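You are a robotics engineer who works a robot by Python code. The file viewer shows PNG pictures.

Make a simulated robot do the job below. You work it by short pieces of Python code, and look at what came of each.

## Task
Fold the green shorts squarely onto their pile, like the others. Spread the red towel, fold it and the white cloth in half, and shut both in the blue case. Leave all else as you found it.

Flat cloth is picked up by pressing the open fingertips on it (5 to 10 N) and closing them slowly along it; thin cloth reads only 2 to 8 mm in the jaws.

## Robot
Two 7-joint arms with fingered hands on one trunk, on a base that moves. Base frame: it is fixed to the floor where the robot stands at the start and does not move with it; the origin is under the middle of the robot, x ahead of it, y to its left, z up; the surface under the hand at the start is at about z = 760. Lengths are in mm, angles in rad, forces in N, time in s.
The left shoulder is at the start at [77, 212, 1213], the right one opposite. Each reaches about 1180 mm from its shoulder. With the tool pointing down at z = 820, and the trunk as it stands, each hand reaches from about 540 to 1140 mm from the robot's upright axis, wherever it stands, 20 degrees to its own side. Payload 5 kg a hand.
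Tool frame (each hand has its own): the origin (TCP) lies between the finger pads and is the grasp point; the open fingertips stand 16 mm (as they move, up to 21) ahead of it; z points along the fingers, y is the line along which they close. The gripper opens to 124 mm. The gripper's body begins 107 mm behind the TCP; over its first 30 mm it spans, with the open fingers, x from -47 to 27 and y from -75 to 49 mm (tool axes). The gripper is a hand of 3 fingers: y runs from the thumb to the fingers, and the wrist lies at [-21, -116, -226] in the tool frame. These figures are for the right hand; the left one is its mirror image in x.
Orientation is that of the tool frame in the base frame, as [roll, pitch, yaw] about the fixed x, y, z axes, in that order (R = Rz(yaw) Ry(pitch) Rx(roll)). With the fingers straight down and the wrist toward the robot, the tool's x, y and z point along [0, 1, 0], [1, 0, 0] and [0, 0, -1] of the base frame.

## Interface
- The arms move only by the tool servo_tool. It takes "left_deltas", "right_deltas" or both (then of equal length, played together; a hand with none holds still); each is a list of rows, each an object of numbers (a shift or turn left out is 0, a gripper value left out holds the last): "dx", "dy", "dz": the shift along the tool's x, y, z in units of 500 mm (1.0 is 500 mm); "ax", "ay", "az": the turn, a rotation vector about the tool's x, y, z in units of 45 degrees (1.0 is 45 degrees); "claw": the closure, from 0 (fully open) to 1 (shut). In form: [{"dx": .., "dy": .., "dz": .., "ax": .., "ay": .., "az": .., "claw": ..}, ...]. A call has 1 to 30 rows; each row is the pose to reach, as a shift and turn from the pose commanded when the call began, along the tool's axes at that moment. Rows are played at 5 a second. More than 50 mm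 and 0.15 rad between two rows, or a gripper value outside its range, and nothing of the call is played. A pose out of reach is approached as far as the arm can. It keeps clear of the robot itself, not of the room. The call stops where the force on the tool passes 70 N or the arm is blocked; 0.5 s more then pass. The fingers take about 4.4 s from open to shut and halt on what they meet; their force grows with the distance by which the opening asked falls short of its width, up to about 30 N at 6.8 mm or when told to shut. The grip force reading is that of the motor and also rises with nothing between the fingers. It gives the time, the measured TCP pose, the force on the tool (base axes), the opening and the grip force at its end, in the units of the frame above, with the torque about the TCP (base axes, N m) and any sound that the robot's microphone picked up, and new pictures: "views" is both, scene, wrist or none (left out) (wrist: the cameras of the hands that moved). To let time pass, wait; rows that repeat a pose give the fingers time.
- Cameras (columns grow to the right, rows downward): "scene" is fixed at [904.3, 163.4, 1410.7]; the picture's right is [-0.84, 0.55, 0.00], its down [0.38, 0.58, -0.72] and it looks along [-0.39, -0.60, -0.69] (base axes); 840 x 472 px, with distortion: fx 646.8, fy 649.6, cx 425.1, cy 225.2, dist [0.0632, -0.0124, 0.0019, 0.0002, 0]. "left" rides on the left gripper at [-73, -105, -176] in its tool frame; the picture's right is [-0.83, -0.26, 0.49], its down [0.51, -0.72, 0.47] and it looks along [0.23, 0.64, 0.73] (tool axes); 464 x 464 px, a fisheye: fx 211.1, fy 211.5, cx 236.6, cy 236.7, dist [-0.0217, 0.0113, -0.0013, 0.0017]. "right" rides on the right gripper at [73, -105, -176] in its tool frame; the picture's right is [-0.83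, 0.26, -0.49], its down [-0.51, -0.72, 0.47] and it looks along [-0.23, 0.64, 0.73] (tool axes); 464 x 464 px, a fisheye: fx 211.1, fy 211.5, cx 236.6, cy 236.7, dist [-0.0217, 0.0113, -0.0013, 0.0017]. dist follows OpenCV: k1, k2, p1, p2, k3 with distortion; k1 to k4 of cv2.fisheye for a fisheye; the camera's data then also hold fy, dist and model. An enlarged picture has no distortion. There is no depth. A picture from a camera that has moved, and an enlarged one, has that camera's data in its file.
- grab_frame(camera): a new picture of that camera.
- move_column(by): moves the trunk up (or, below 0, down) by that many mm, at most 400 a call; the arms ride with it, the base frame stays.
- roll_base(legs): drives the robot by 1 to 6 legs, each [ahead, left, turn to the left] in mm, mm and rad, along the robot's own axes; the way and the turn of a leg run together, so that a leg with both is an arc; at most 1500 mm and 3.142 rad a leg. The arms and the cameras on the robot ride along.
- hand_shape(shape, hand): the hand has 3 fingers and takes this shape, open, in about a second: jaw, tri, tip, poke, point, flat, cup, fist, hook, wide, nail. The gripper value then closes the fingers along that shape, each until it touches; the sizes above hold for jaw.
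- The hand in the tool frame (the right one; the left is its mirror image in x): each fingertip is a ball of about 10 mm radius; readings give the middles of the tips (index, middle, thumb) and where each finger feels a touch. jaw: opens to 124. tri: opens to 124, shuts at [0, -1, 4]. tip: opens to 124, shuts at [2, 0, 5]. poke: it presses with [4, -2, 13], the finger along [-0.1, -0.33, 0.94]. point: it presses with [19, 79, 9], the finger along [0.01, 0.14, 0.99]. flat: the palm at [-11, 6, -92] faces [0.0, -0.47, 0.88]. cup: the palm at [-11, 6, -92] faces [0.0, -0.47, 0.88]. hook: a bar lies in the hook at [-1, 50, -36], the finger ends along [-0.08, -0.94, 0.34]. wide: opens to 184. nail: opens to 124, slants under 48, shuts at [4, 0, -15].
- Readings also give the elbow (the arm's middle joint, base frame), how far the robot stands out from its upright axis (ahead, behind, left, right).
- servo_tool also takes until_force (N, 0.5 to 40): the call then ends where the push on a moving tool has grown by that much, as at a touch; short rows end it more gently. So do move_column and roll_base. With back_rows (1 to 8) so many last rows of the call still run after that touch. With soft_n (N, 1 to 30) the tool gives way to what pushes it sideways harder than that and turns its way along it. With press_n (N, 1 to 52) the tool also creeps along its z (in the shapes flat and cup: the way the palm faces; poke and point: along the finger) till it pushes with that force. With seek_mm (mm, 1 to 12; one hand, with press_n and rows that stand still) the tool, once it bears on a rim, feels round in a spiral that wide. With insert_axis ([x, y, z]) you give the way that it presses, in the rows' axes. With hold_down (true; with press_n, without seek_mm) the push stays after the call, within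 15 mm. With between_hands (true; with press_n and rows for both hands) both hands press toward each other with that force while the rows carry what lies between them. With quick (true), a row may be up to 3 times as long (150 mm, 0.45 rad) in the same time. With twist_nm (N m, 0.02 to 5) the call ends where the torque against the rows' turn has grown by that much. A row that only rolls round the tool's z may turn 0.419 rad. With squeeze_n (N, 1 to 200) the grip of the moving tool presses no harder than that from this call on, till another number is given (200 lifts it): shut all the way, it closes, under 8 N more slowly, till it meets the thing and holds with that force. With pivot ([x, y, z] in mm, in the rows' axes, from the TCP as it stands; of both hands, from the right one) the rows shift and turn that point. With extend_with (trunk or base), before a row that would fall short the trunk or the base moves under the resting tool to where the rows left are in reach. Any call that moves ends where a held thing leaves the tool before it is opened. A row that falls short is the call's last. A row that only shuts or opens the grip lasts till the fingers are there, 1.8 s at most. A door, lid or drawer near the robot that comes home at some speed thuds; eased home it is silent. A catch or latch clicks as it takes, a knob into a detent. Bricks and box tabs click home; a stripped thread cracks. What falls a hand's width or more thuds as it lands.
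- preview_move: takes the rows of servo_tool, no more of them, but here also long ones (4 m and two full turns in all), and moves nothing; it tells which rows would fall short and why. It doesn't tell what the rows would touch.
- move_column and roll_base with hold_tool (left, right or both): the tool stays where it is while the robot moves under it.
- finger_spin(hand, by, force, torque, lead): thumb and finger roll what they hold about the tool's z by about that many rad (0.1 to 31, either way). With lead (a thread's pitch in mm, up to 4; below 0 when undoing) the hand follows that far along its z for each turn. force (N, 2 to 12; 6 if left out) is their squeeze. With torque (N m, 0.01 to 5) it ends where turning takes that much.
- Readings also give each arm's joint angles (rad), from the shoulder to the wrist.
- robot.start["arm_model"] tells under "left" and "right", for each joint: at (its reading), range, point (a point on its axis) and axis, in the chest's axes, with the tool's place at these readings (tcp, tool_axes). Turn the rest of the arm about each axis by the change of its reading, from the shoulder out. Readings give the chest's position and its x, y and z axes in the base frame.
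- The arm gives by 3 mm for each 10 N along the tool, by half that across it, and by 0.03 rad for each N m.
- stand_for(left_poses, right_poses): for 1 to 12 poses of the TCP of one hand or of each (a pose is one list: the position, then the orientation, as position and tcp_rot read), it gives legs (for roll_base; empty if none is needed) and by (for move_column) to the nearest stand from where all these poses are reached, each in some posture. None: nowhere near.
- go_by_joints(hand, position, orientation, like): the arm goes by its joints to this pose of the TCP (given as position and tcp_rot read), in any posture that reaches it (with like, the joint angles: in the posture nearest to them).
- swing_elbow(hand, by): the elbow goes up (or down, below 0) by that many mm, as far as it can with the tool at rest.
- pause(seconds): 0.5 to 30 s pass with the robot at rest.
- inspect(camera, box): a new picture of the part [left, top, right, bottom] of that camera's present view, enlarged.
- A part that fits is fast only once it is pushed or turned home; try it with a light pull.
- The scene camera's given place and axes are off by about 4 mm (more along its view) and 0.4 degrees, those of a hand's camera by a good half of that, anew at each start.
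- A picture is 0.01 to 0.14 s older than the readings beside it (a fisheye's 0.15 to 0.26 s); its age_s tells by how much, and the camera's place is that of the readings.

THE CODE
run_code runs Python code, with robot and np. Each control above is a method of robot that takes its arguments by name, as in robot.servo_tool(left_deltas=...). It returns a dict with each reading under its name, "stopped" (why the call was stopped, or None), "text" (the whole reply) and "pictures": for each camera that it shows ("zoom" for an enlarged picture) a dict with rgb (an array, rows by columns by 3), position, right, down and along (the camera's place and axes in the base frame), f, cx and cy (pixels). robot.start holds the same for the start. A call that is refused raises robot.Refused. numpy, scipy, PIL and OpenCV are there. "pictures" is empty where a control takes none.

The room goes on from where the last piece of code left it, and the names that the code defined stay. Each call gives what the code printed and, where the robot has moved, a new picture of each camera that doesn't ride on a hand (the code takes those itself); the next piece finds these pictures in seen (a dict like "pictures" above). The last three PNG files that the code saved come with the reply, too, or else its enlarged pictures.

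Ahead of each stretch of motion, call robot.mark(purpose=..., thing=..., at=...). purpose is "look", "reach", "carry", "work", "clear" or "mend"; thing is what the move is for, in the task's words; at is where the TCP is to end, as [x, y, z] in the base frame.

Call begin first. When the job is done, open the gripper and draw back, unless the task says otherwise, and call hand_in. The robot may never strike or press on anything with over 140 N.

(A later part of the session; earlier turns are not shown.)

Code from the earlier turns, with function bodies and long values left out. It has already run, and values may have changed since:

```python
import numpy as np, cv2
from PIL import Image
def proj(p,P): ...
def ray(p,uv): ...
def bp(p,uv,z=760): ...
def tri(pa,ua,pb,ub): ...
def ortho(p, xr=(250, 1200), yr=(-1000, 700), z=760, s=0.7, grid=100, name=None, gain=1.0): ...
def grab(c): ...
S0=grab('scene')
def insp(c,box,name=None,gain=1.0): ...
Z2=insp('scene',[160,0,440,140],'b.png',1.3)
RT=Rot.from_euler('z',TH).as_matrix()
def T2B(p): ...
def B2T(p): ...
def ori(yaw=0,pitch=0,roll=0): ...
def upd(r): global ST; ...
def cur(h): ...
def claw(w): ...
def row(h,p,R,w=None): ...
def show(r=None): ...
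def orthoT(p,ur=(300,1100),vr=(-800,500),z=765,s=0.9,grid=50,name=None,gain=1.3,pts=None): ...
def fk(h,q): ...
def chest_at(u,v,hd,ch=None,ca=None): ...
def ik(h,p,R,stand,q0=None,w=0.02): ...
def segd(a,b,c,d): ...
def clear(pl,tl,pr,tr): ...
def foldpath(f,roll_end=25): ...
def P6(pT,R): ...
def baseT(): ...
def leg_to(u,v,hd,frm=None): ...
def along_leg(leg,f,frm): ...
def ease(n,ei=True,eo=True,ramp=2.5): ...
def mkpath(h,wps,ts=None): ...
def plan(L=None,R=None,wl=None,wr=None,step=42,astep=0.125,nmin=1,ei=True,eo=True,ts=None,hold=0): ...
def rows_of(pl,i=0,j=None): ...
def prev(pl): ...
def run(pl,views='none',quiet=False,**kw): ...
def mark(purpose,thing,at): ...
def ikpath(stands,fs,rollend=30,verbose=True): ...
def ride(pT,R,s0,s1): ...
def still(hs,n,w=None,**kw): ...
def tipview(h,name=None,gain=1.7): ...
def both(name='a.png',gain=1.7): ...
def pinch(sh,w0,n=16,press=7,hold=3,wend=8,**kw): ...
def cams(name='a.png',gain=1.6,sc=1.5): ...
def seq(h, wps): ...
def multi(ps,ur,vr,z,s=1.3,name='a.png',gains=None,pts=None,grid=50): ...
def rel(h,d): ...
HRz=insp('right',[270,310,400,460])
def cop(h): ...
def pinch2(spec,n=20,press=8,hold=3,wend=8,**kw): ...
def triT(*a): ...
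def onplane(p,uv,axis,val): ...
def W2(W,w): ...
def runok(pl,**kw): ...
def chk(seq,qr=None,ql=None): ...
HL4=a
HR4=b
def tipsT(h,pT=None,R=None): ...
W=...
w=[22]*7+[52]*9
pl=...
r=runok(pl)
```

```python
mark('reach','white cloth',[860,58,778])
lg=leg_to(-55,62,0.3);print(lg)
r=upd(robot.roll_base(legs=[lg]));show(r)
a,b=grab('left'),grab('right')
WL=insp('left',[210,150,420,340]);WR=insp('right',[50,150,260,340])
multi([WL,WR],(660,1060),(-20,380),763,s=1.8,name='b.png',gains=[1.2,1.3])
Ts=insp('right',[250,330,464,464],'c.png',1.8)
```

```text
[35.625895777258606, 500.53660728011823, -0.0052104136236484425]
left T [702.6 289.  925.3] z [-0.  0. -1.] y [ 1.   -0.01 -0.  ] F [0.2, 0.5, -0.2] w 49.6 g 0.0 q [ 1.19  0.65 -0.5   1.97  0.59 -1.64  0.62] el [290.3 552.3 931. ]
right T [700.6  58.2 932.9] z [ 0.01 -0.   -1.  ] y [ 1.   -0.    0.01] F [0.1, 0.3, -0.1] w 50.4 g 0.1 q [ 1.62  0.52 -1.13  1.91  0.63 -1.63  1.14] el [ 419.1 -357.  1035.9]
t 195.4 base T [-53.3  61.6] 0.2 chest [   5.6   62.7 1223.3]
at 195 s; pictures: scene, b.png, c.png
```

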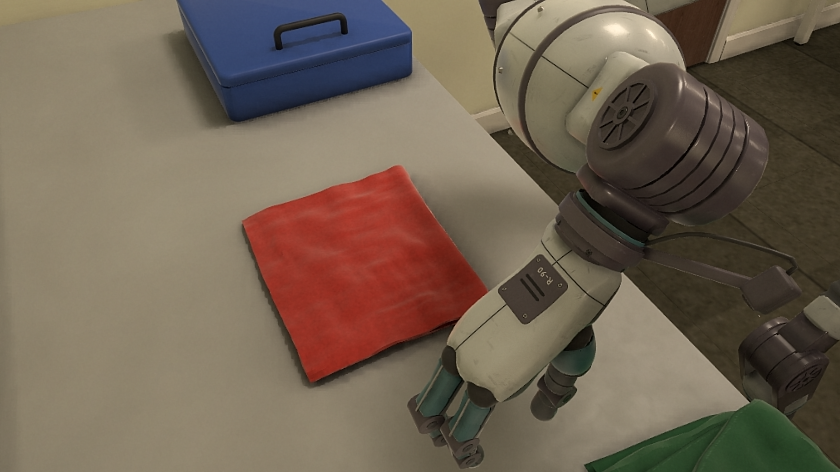

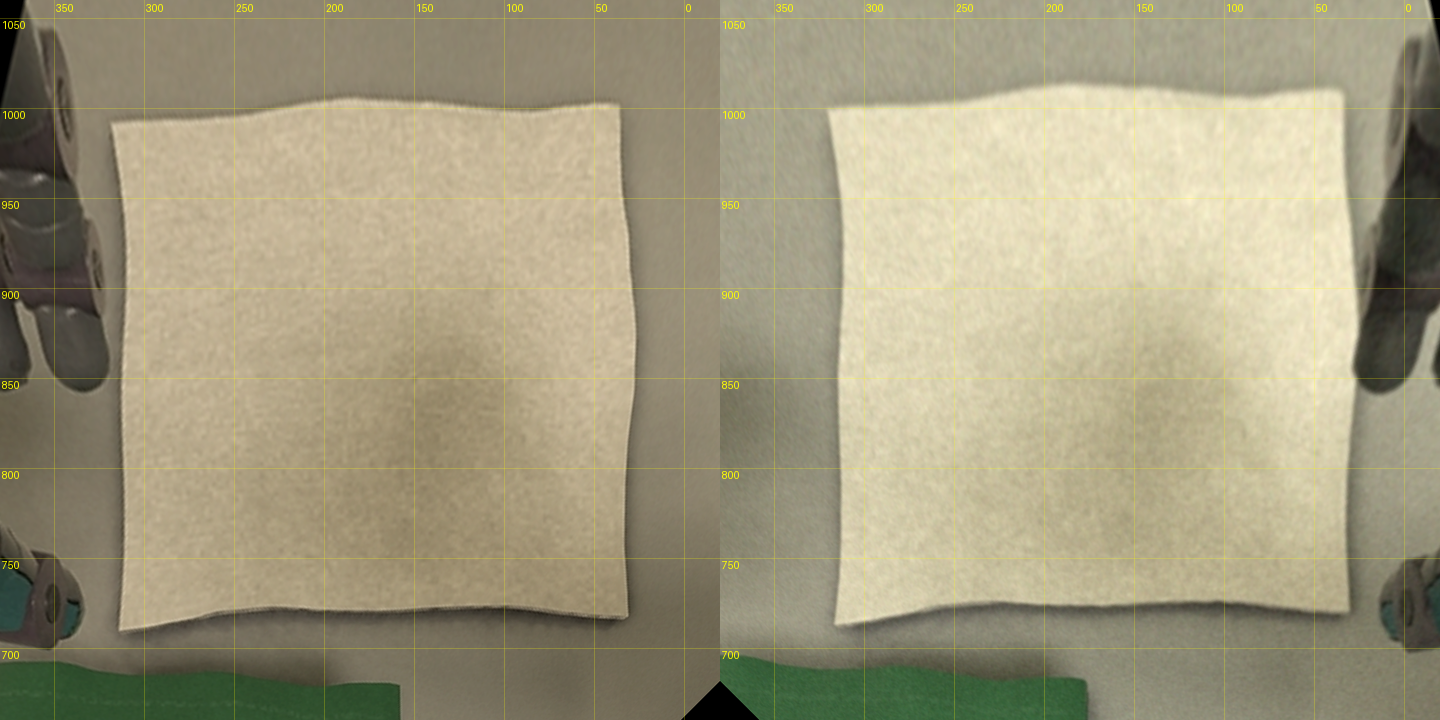

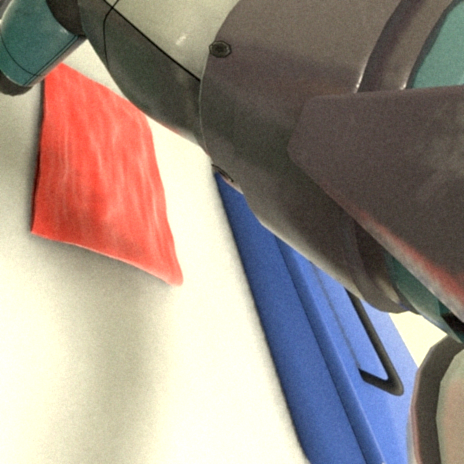

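```python
pl=plan(L=[([800,287,880],ori(1)),([852,286,815],ori(2)),([855,286,772],ori(2))],R=[([805,57,886],ori(1)),([859,57,822],ori(2)),([862,57,780],ori(2))],wl=62,wr=62,step=24,ts=[.42,.78,1])
r=runok(pl,quiet=True)
if r:
    print(r['stopped'])
    r=upd(robot.servo_tool(left_deltas=[{'dz':0.0}]*4,right_deltas=[{'dz':0.0}]*4,press_n=7));show(r)
    print(cop('left'),cop('right'))
    a,b=both()
```

```text
None
left T [854.  284.3 772.9] z [ 0.  0. -1.] y [1.   0.04 0.  ] F [1.3, 0.0, 6.2] w 61.5 g 0.1 q [ 1.25  0.46 -0.61  1.4   0.44 -1.25  0.5 ] el [337.9 470.2 912. ]
right T [861.5  55.8 782.6] z [ 0.01  0.01 -1.  ] y [1.   0.03 0.01] F [0.5, -0.8, 7.0] w 62.2 g 0.0 q [ 1.57  0.36 -1.19  1.31  0.57 -1.18  0.92] el [ 433.8 -283.7 1003. ]
t 200.1 base T [-53.4  61.3] 0.2 chest [   3.9   60.9 1223.7]
  > left_mean force: [0.95, -0.01, 5.14]
  > right_mean force: [0.38, -0.7, 5.96]
  > left joints allow a turn about the tool's z of: [1.92, -1.571]
  > right joints allow a turn about the tool's z of: [1.745, -1.745]
(array([-0.4, -4.8]), array([ 0.1,  1.3, -6.2])) (array([-8.9, 11. ]), array([-0.7,  0.6, -7. ]))
at 200 s; pictures: scene, a.png
```

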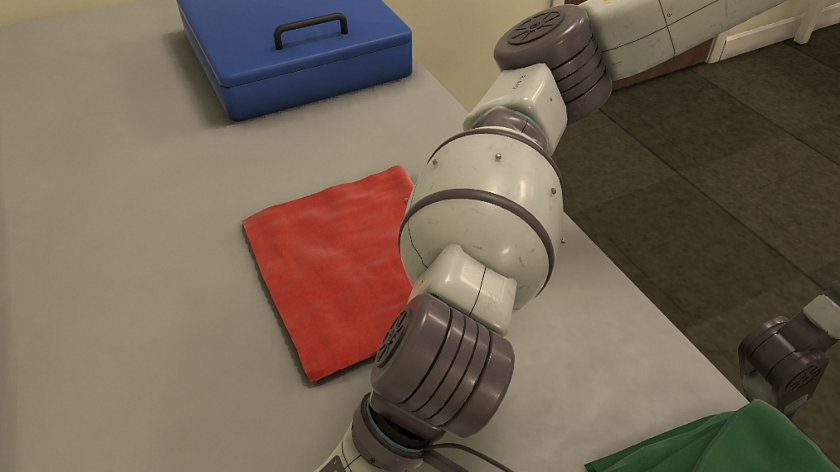

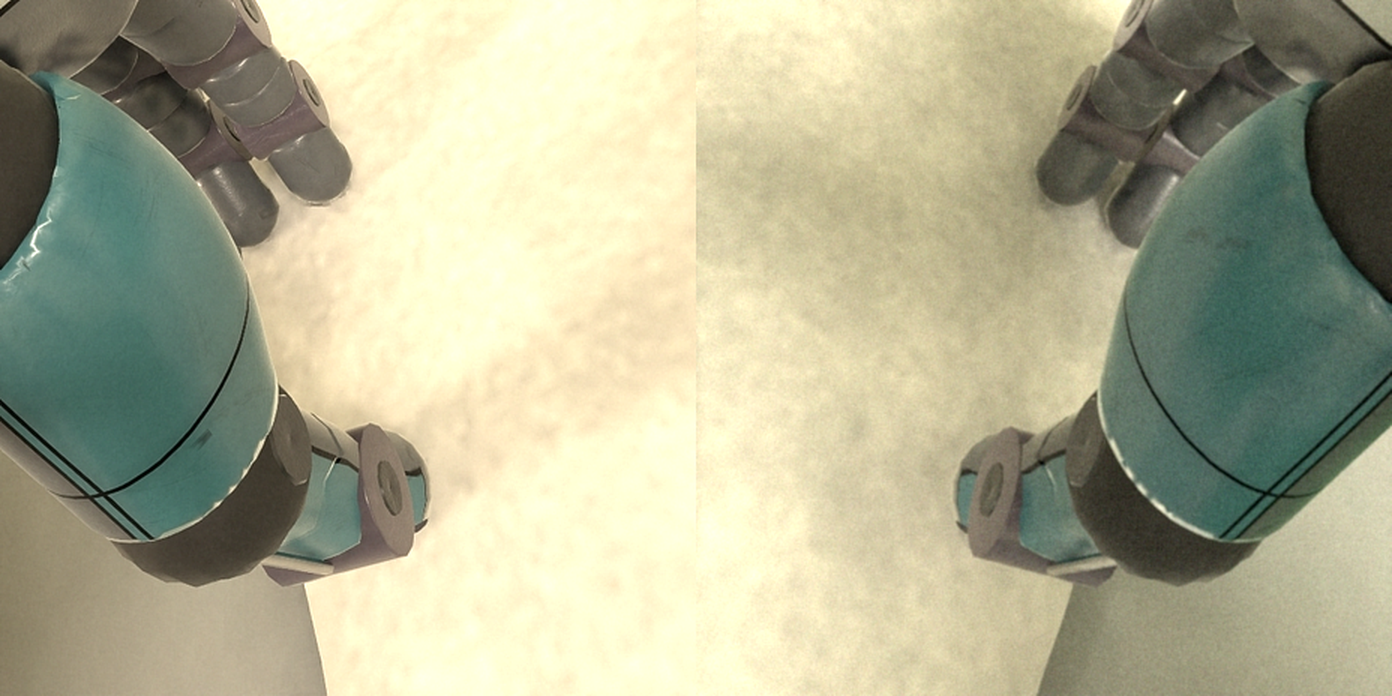

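```python
mark('work','white cloth',[850,57,965])
r=pinch2({'left':(62,0,0),'right':(62,0,-.003)},n=13,press=7,hold=2);show(r)
a,b=cams(gain=1.2)
WL=insp('left',[200,130,464,464]);WR=insp('right',[0,130,264,464])
multi([WL,WR],(700,1020),(0,350),764,s=1.9,name='b.png',gains=[1.1,1.2])
```

```text
left T [854.6 283.4 771.1] z [ 0. -0. -1.] y [1.   0.04 0.  ] F [0.5, -1.4, 6.1] w 9.7 g 29.9 q [ 1.25  0.46 -0.61  1.4   0.44 -1.24  0.5 ] el [336.8 470.3 911.2]
right T [861.8  56.5 781.3] z [ 0.01  0.   -1.  ] y [1.   0.03 0.01] F [-0.5, 0.9, 7.6] w 11.1 g 30.0 q [ 1.57  0.35 -1.19  1.31  0.56 -1.19  0.91] el [ 434.  -282.6 1001.1]
t 206.6 base T [-53.4  61.3] 0.2 chest [   3.7   60.9 1223.6]
  > left_mean force: [0.71, -0.02, 6.66]
  > right_mean force: [0.55, 0.34, 6.89]
  > left joints allow a turn about the tool's z of: [1.92, -1.571]
  > right joints allow a turn about the tool's z of: [1.745, -1.745]
at 207 s; pictures: scene, a.png, b.png
```

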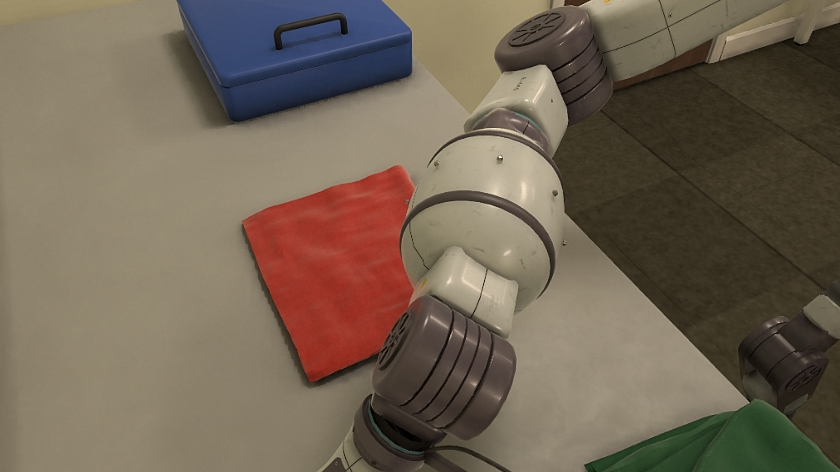

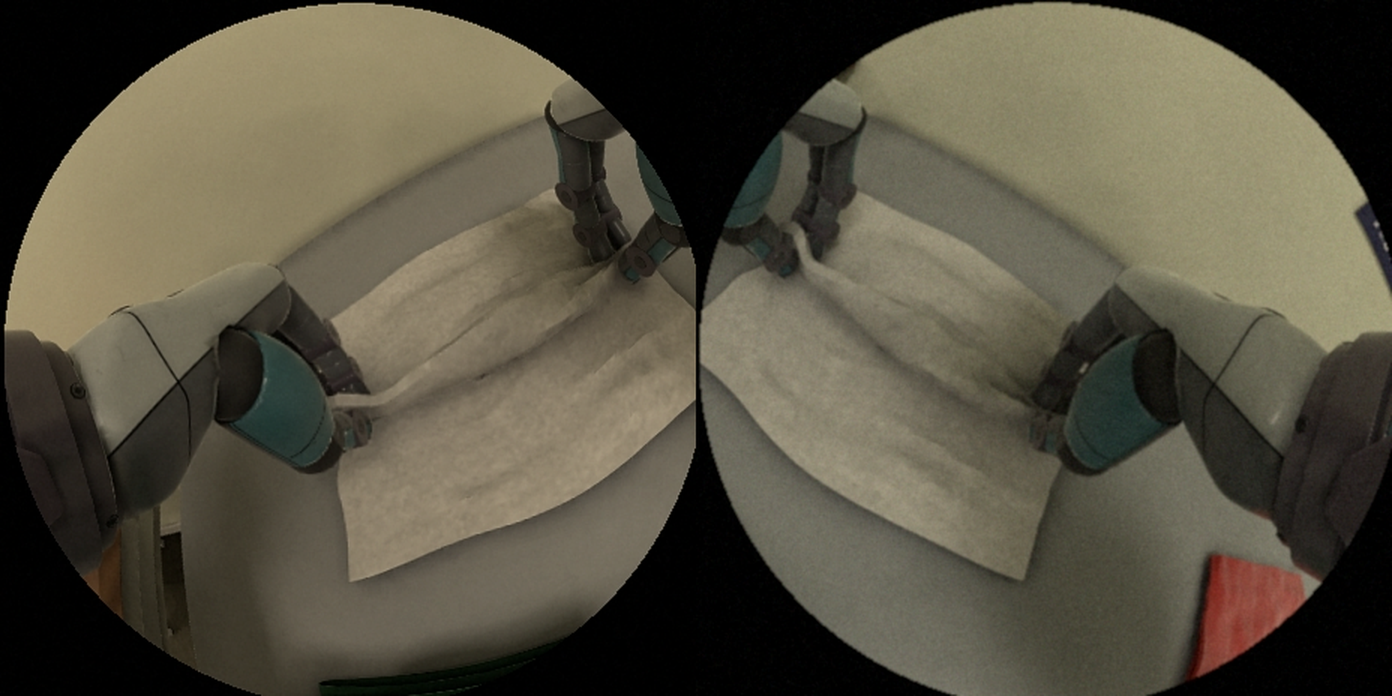

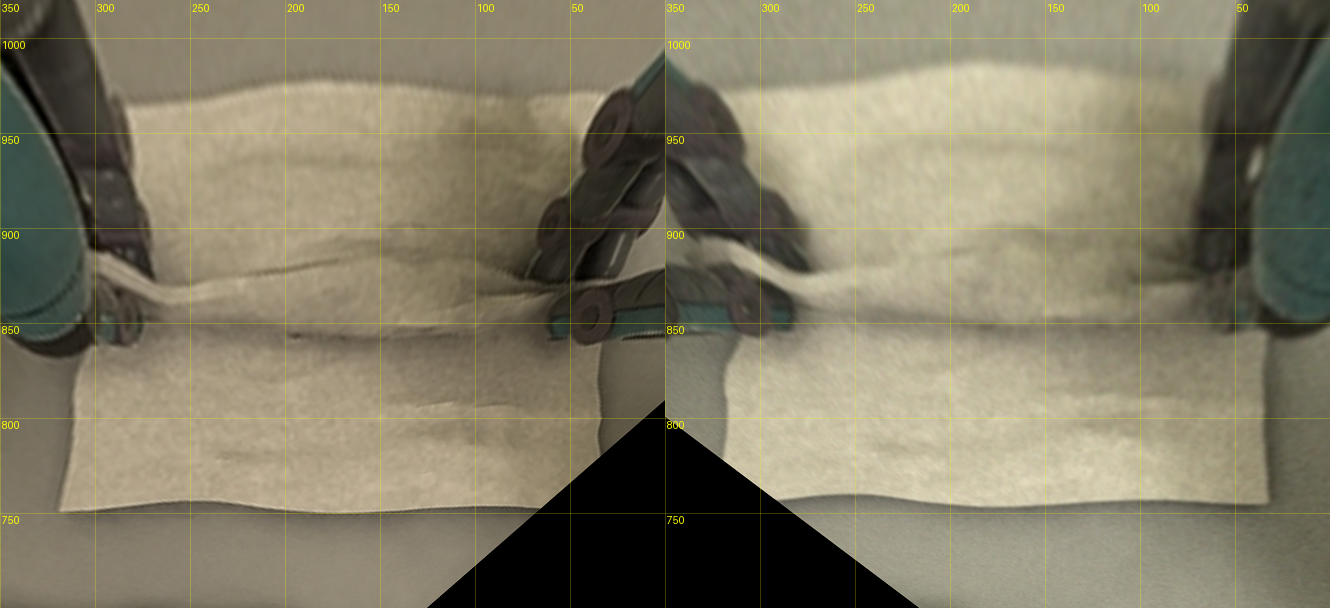

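```python
pl=plan(L=[([854,284,820],ori(2,4)),([830,284,900],ori(1,24)),([795,285,945],ori(0,38))],R=[([861,56,829],ori(2,4)),([833,55,906],ori(1,24)),([795,55,950],ori(0,38))],step=26)
r=runok(pl)
if r:
    a,b=cams(gain=1.3)
    insp('left',[200,130,464,420],'b.png',1.4)
```

```text
left T [795.8 285.8 941.1] z [ 0.61  0.   -0.79] y [ 0.79 -0.    0.61] F [-0.1, -1.4, -0.4] w 6.3 g 30.3 q [ 0.98  0.62 -0.47  1.97  0.02 -0.97  0.74] el [230.4 538.5 873.9]
right T [795.5  54.8 947. ] z [ 0.61 -0.   -0.79] y [0.79 0.01 0.61] F [-0.4, 2.6, -1.7] w 6.5 g 29.5 q [ 1.49  0.55 -1.2   1.9  -0.12 -1.29  1.29] el [ 387.9 -367.4  988.9]
t 209.3 base T [-53.4  61.3] 0.2 chest [   5.1   61.2 1223.7]
  > left joints allow a turn about the tool's z of: [4.712, -1.396]
  > right joints allow a turn about the tool's z of: [1.92, -1.396]
at 210 s; pictures: scene, a.png, b.png
```

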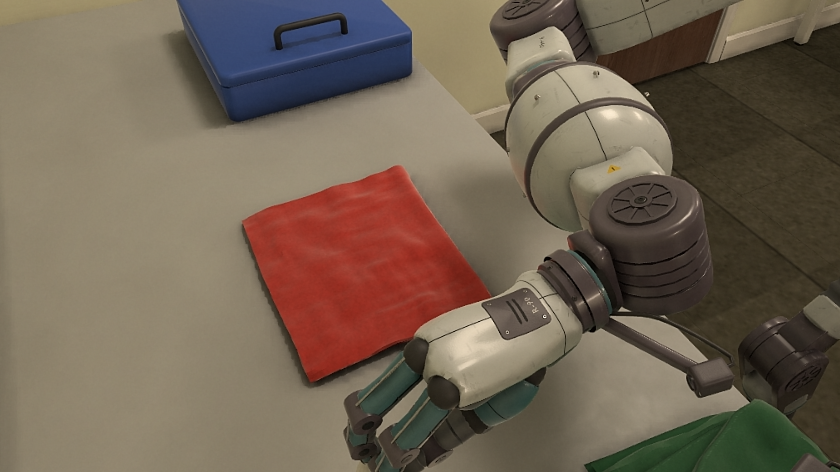

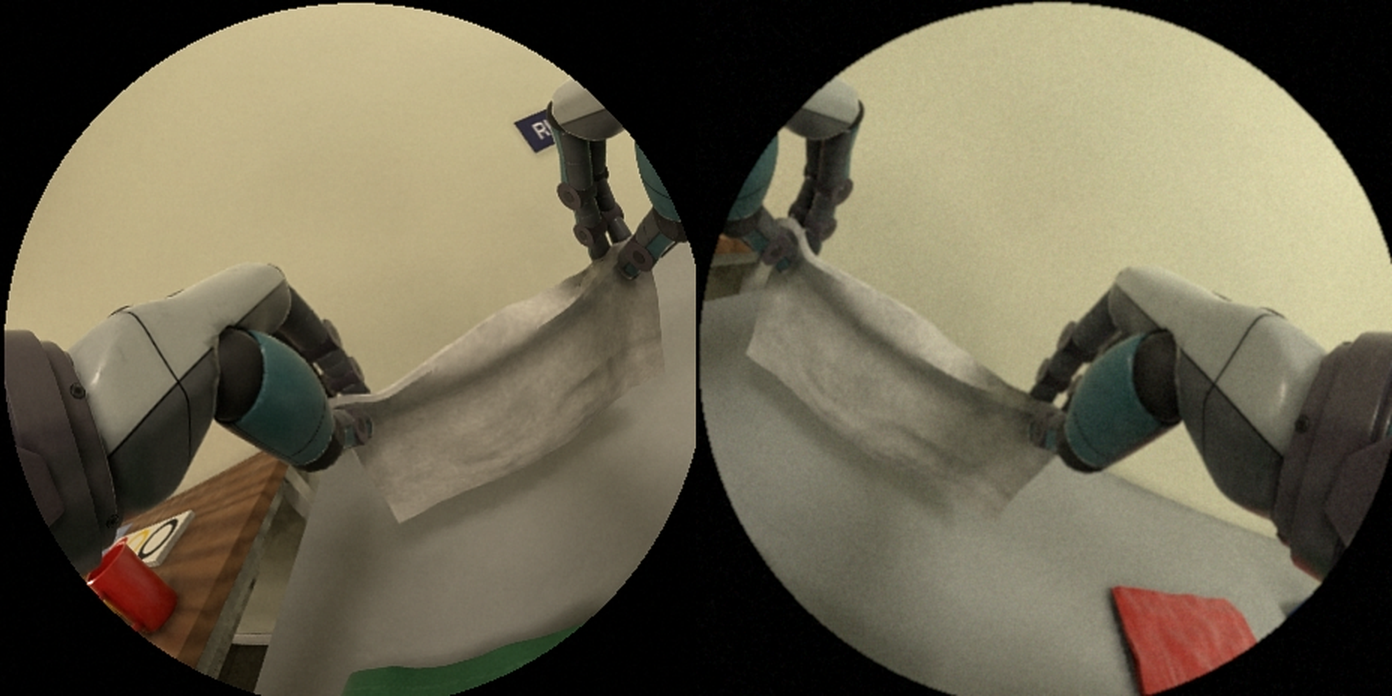

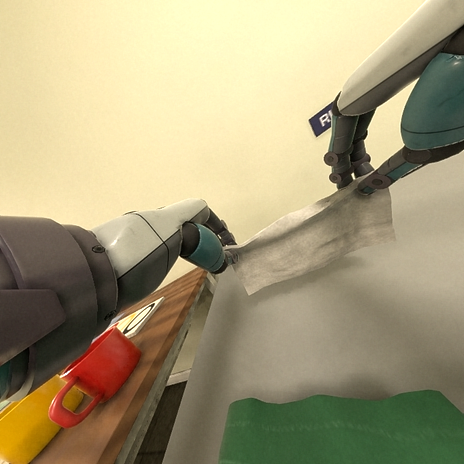

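```python
mark('carry','white cloth',[590,-416,803])
lg=leg_to(-85,-410,0.2);print(lg)
r=upd(robot.roll_base(legs=[lg]));show(r)
a,b=cams(gain=1.3)
Sz=insp('scene',[200,100,480,380],'b.png',1.3)
```

```text
[-33.224098087560165, -471.1882949588924, 0.0]
left T [ 765.  -175.4  940.7] z [ 0.61  0.01 -0.79] y [0.79 0.   0.61] F [-0.1, -1.9, -0.2] w 6.3 g 30.1 q [ 0.98  0.62 -0.47  1.97  0.02 -0.97  0.74] el [199.1  73.9 874.1]
right T [ 766.5 -406.6  945.9] z [ 0.61  0.   -0.79] y [0.79 0.01 0.61] F [-0.6, 3.0, -1.7] w 6.5 g 29.7 q [ 1.49  0.55 -1.2   1.9  -0.12 -1.29  1.29] el [ 361.3 -830.5  988.9]
t 214.8 base T [ -79.1 -405.5] 1.0 chest [ -24.4 -405.4 1224. ]
at 215 s; pictures: scene, a.png, b.png
```

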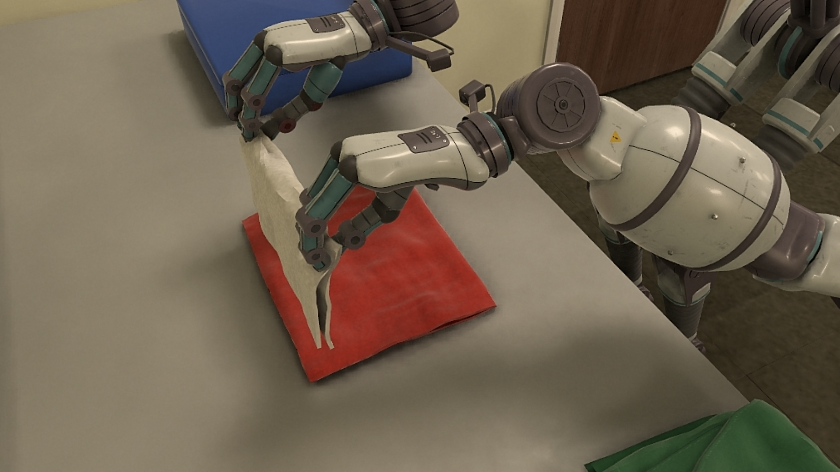

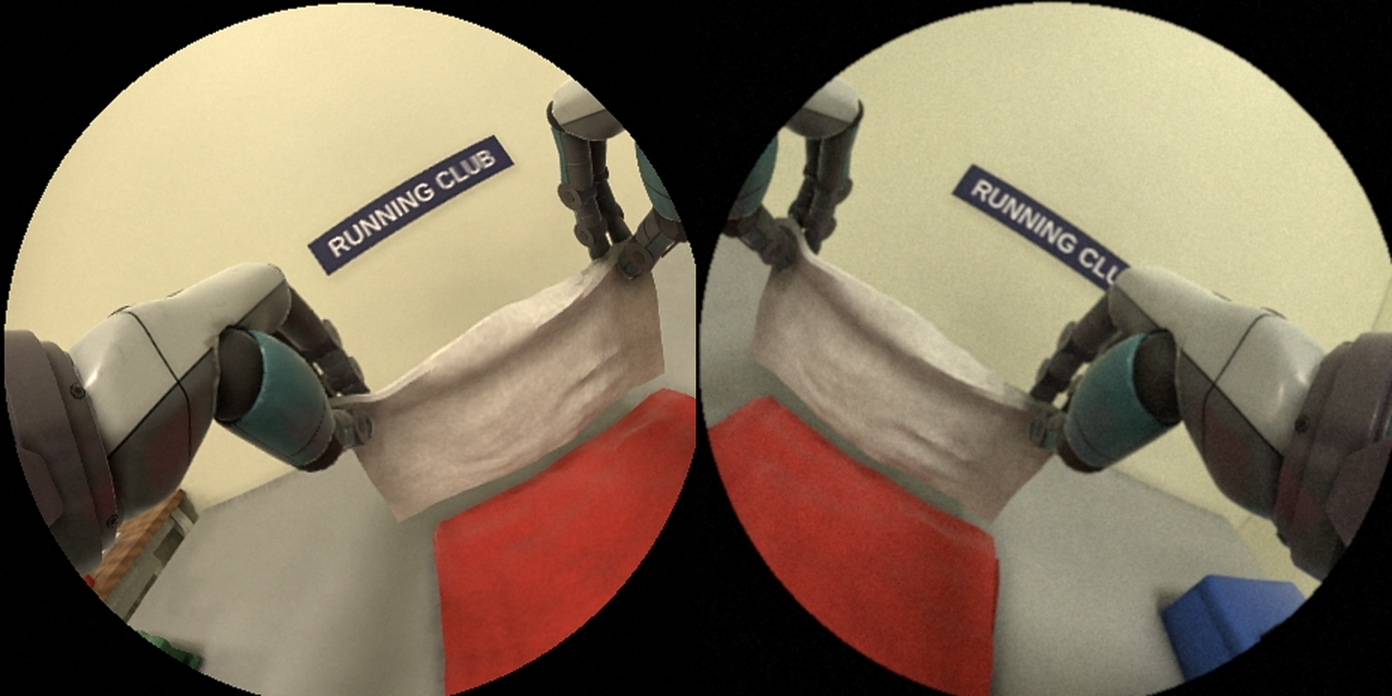

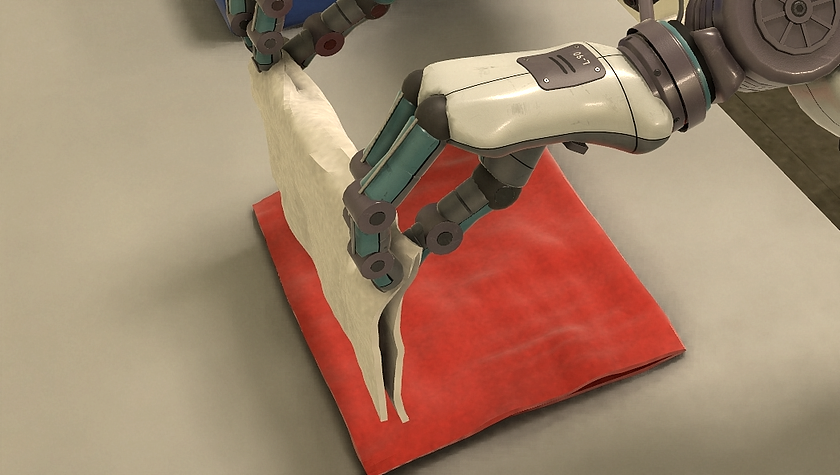

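```python
W=[(735,905,40),(705,882,42),(660,858,44),(610,818,46),(584,801,46)]
pl=plan(L=[([u+2,-186,z-4],ori(0,p)) for u,z,p in W],R=[([u-4,-416,z+2],ori(0,p)) for u,z,p in W],step=20)
r=runok(pl)
if r:
    a,b=cams(gain=1.3)
    Sz=insp('scene',[230,130,530,390],'b.png',1.3);orthoT(Sz,ur=(500,850),vr=(-500,-120),z=778,s=2,name='c.png')
```

```text
left T [ 586.  -185.   796.4] z [ 0.72 -0.   -0.7 ] y [ 0.7  -0.    0.72] F [0.1, -1.1, -0.1] w 6.3 g 29.8 q [ 0.36  0.54 -0.31  2.17 -0.53 -0.64  0.97] el [-40.3  45.7 799.1]
right T [ 580.  -414.6  802.4] z [ 0.72 -0.   -0.7 ] y [0.7  0.   0.72] F [-0.2, 2.4, -2.0] w 6.5 g 29.9 q [ 1.15  0.64 -1.4   2.12 -0.7  -1.43  1.53] el [ 248.  -869.4  894.1]
t 218.3 base T [ -79.  -405.2] 1.0 chest [ -23.8 -404.  1223.7]
  > left joints allow a turn about the tool's z of: [5.236, -1.396]
  > right joints allow a turn about the tool's z of: [2.618, -5.585]
at 218 s; pictures: scene, a.png, b.png, c.png
```

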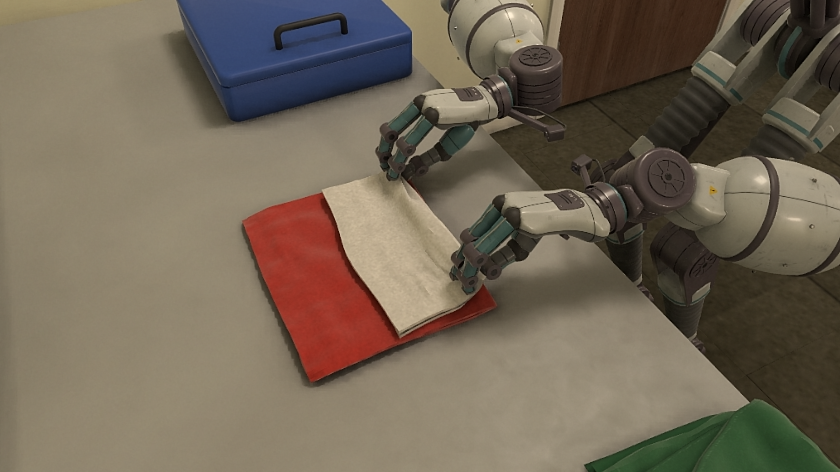

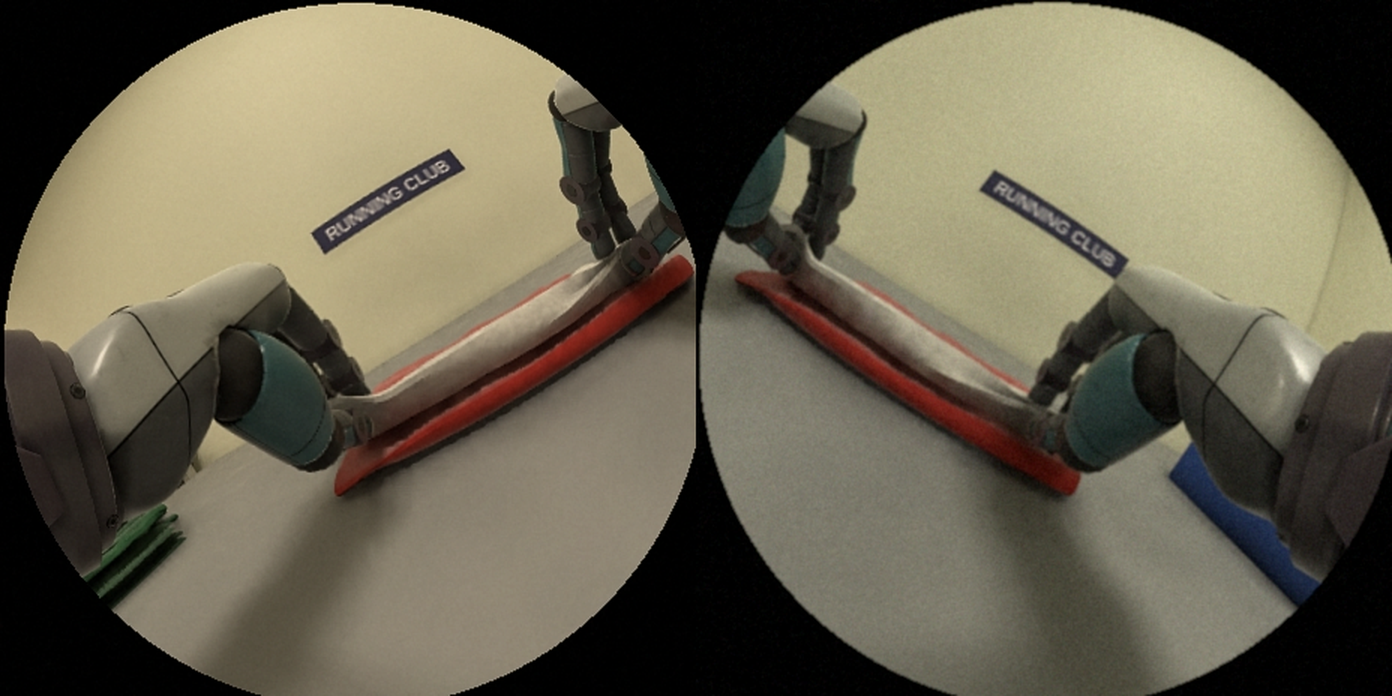

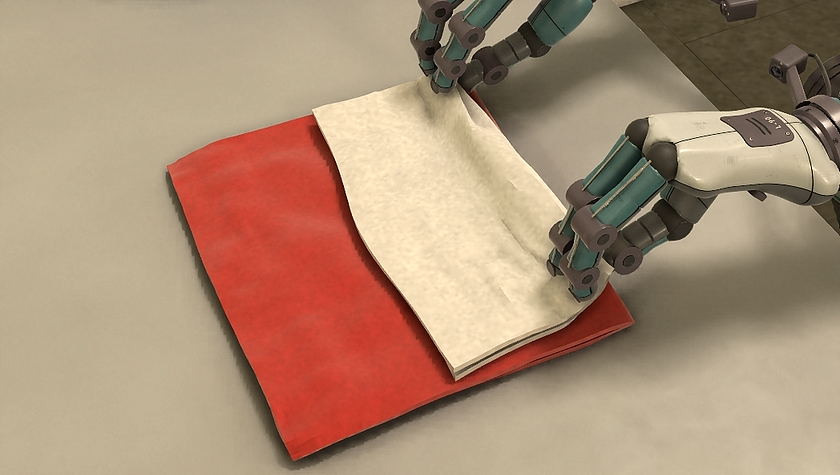

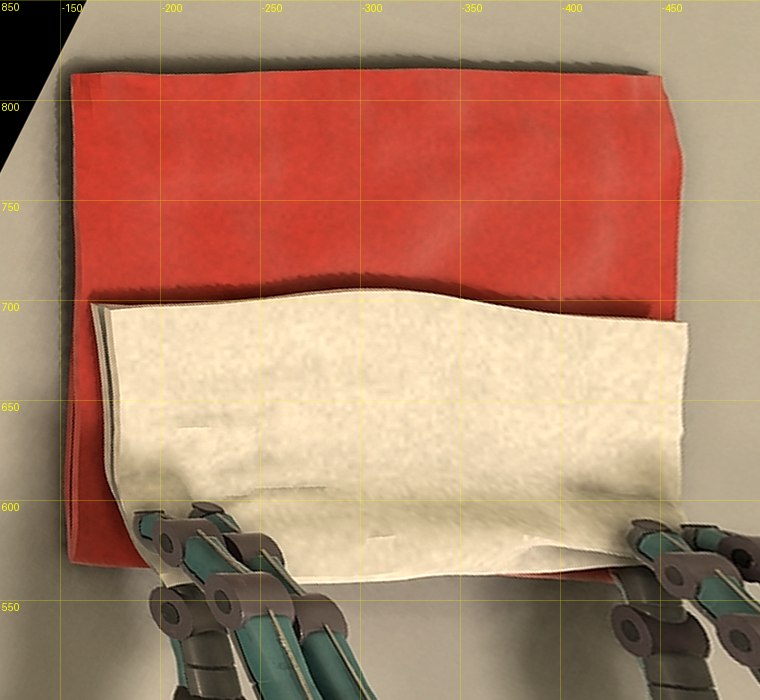

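```python
def plane_n(p,uvs):
    d=ray(p,uvs)@RT;n=np.linalg.svd(d)[2][-1];return n,np.asarray(p['position'])@RT
# room corner (vertical line) in the two hand pictures taken at the towel stand
def vline(p,uvs):
    d=ray(p,uvs)@RT;o=np.asarray(p['position'])@RT;return o[:2],d[:,:2]/np.linalg.norm(d[:,:2],axis=1,keepdims=True)
o1,d1=vline(HL4,[(430/1.5,14/1.5),(470/1.5,100/1.5),(497/1.5,180/1.5)]);o2,d2=vline(HR4,[((1100-696)/1.5,12/1.5),((1025-696)/1.5,115/1.5),((965-696)/1.5,235/1.5)])
print(d1,d2)
t=np.linalg.solve(np.stack([d1.mean(0),-d2.mean(0)],1),o2-o1);print('corner',o1+t[0]*d1.mean(0))
print('table end',B2T(bp(HR4,[((945-696)/1.5,186/1.5),((1074-696)/1.5,550/1.5)],760)))
print('skirting',B2T(bp(HR4,[((1008-696)/1.5,588/1.5),((1058-696)/1.5,690/1.5)],0)),B2T(bp(S0,[(490,132),(537,120),(760,47)],0)))
Image.fromarray(np.clip(np.hstack([HL4['rgb'],HR4['rgb']])*1.5,0,255).astype(np.uint8)).resize((1856,928)).save('a.png')
print('handle',triT(Z2,(355,175),HL4,(553/1.5,517/1.5)))
Image.fromarray(np.clip(HRz['rgb']*2.0,0,255).astype(np.uint8)).resize((928,928)).save('b.png');print(B2T(HRz['position']),HRz['f'])
```

```text
[[ 0.60924857 -0.79297931]
 [ 0.60950944 -0.79277881]
 [ 0.61024424 -0.79221333]] [[ 0.87922839 -0.47640051]
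 [ 0.88525588 -0.46510431]
 [ 0.88327369 -0.46885775]]
corner [ 1146.47321804 -1346.93700087]
table end [[ 1137.7 -1236.4   760. ]
 [  388.2 -1236.2   760. ]]
skirting [[  122.6 -1347.4     0. ]
 [ -425.2 -1328.3     0. ]] [[ -217.5 -1387.1     0. ]
 [ -414.9 -1373.1     0. ]
 [-1565.6 -1393.7     0. ]]
handle (array([ 652.3, -747.1,  859. ]), 2.8)
[ 545.6 -550.9 1005.6] 234.6
at 218 s; pictures: a.png, b.png
```

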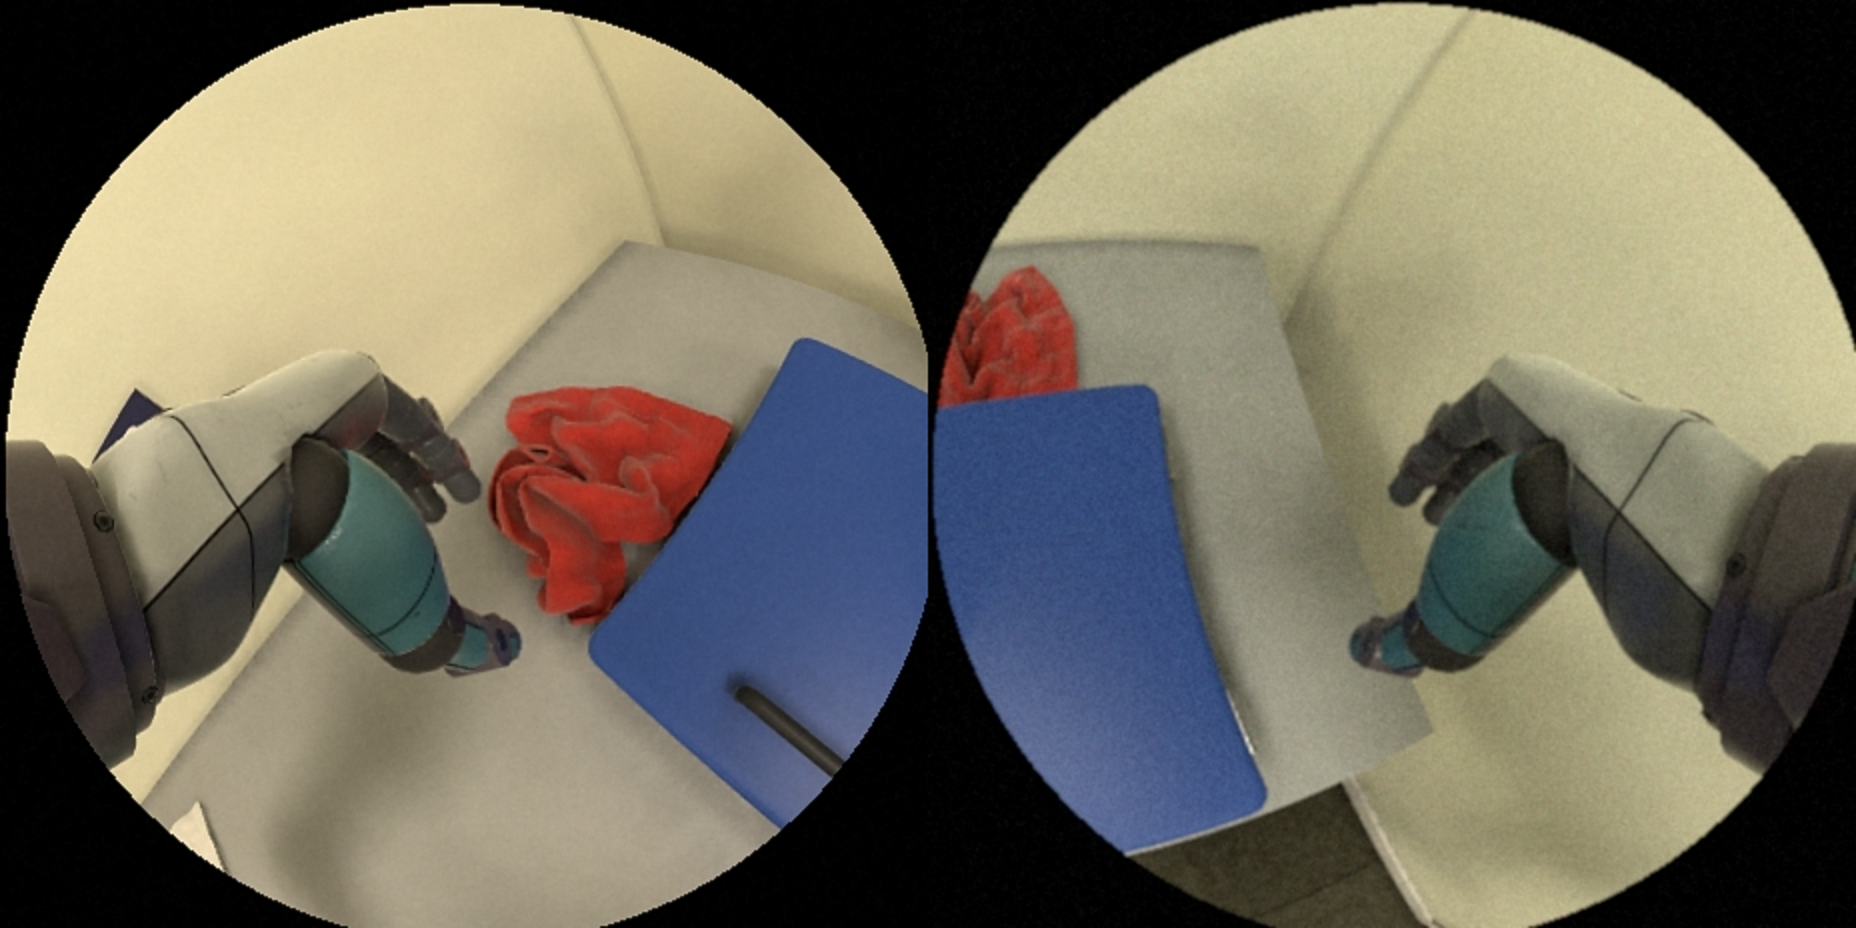

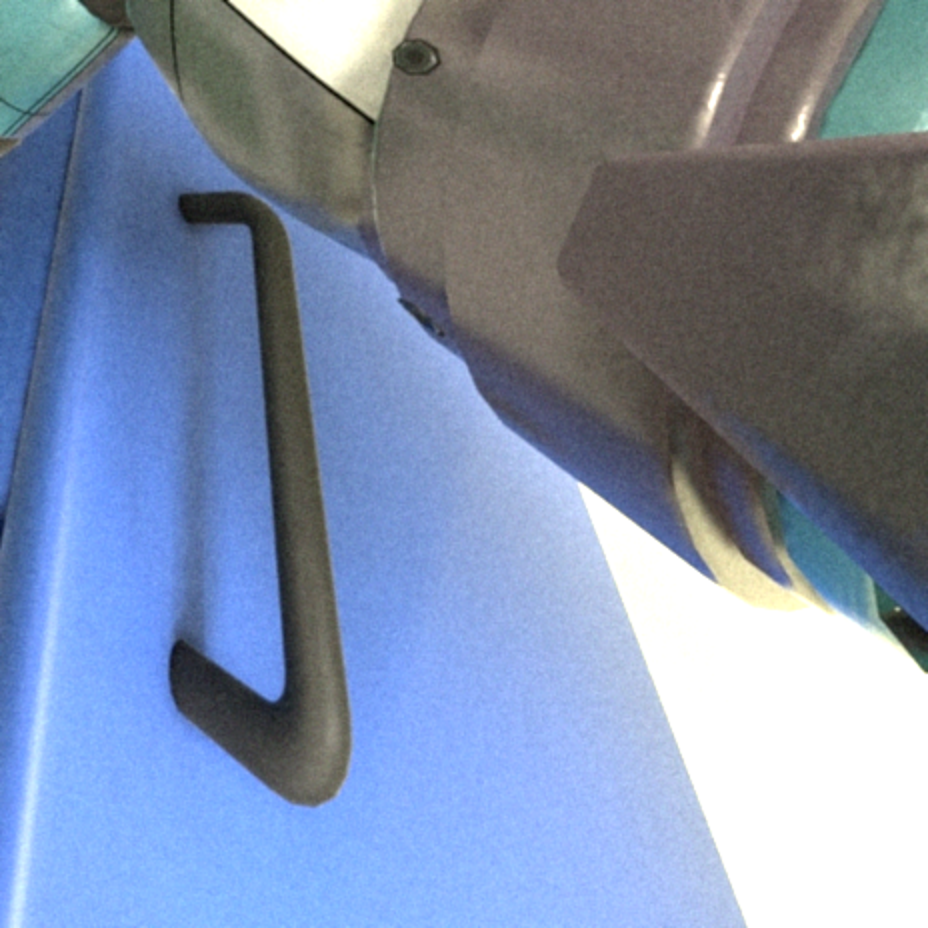

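```python
import inspect as _i
print(baseT())
for h in ['left','right']:
    print(h,cur(h))
```

```text
[ -79.         -405.2           0.99960517]
left (array([ 561.3, -250.1,  796.4]), array([[ 1.14544358e-01,  6.92411311e-01,  7.12352557e-01],
       [ 9.93418135e-01, -7.98372875e-02, -8.21365784e-02],
       [ 5.55111512e-17,  7.17072230e-01, -6.96998864e-01]]))
right (array([ 529.3, -477.6,  802.4]), array([[ 0.11454384,  0.69265772,  0.71211305],
       [ 0.99341366, -0.07770023, -0.08421381],
       [-0.003     ,  0.717069  , -0.69699573]]))
at 218 s; pictures: none, as the robot has not moved
```

```python
show()
s=grab('scene');Image.fromarray(s['rgb']).resize((1680,944),Image.LANCZOS).save('s.png')
a,b=cams('a.png',1.5)
orthoT(s,ur=(300,1150),vr=(-1400,100),z=770,s=1.0,name='o.png')
```

```text
left T [ 586.  -185.   796.4] z [ 0.72 -0.   -0.7 ] y [ 0.7  -0.    0.72] F [0.1, -1.1, -0.1] w 6.3 g 29.8 q [ 0.36  0.54 -0.31  2.17 -0.53 -0.64  0.97] el [-40.3  45.7 799.1]
right T [ 580.  -414.6  802.4] z [ 0.72 -0.   -0.7 ] y [0.7  0.   0.72] F [-0.2, 2.4, -2.0] w 6.5 g 29.9 q [ 1.15  0.64 -1.4   2.12 -0.7  -1.43  1.53] el [ 248.  -869.4  894.1]
t 218.3 base T [ -79.  -405.2] 1.0 chest [ -23.8 -404.  1223.7]
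at 218 s; pictures: s.png, a.png, o.png
```

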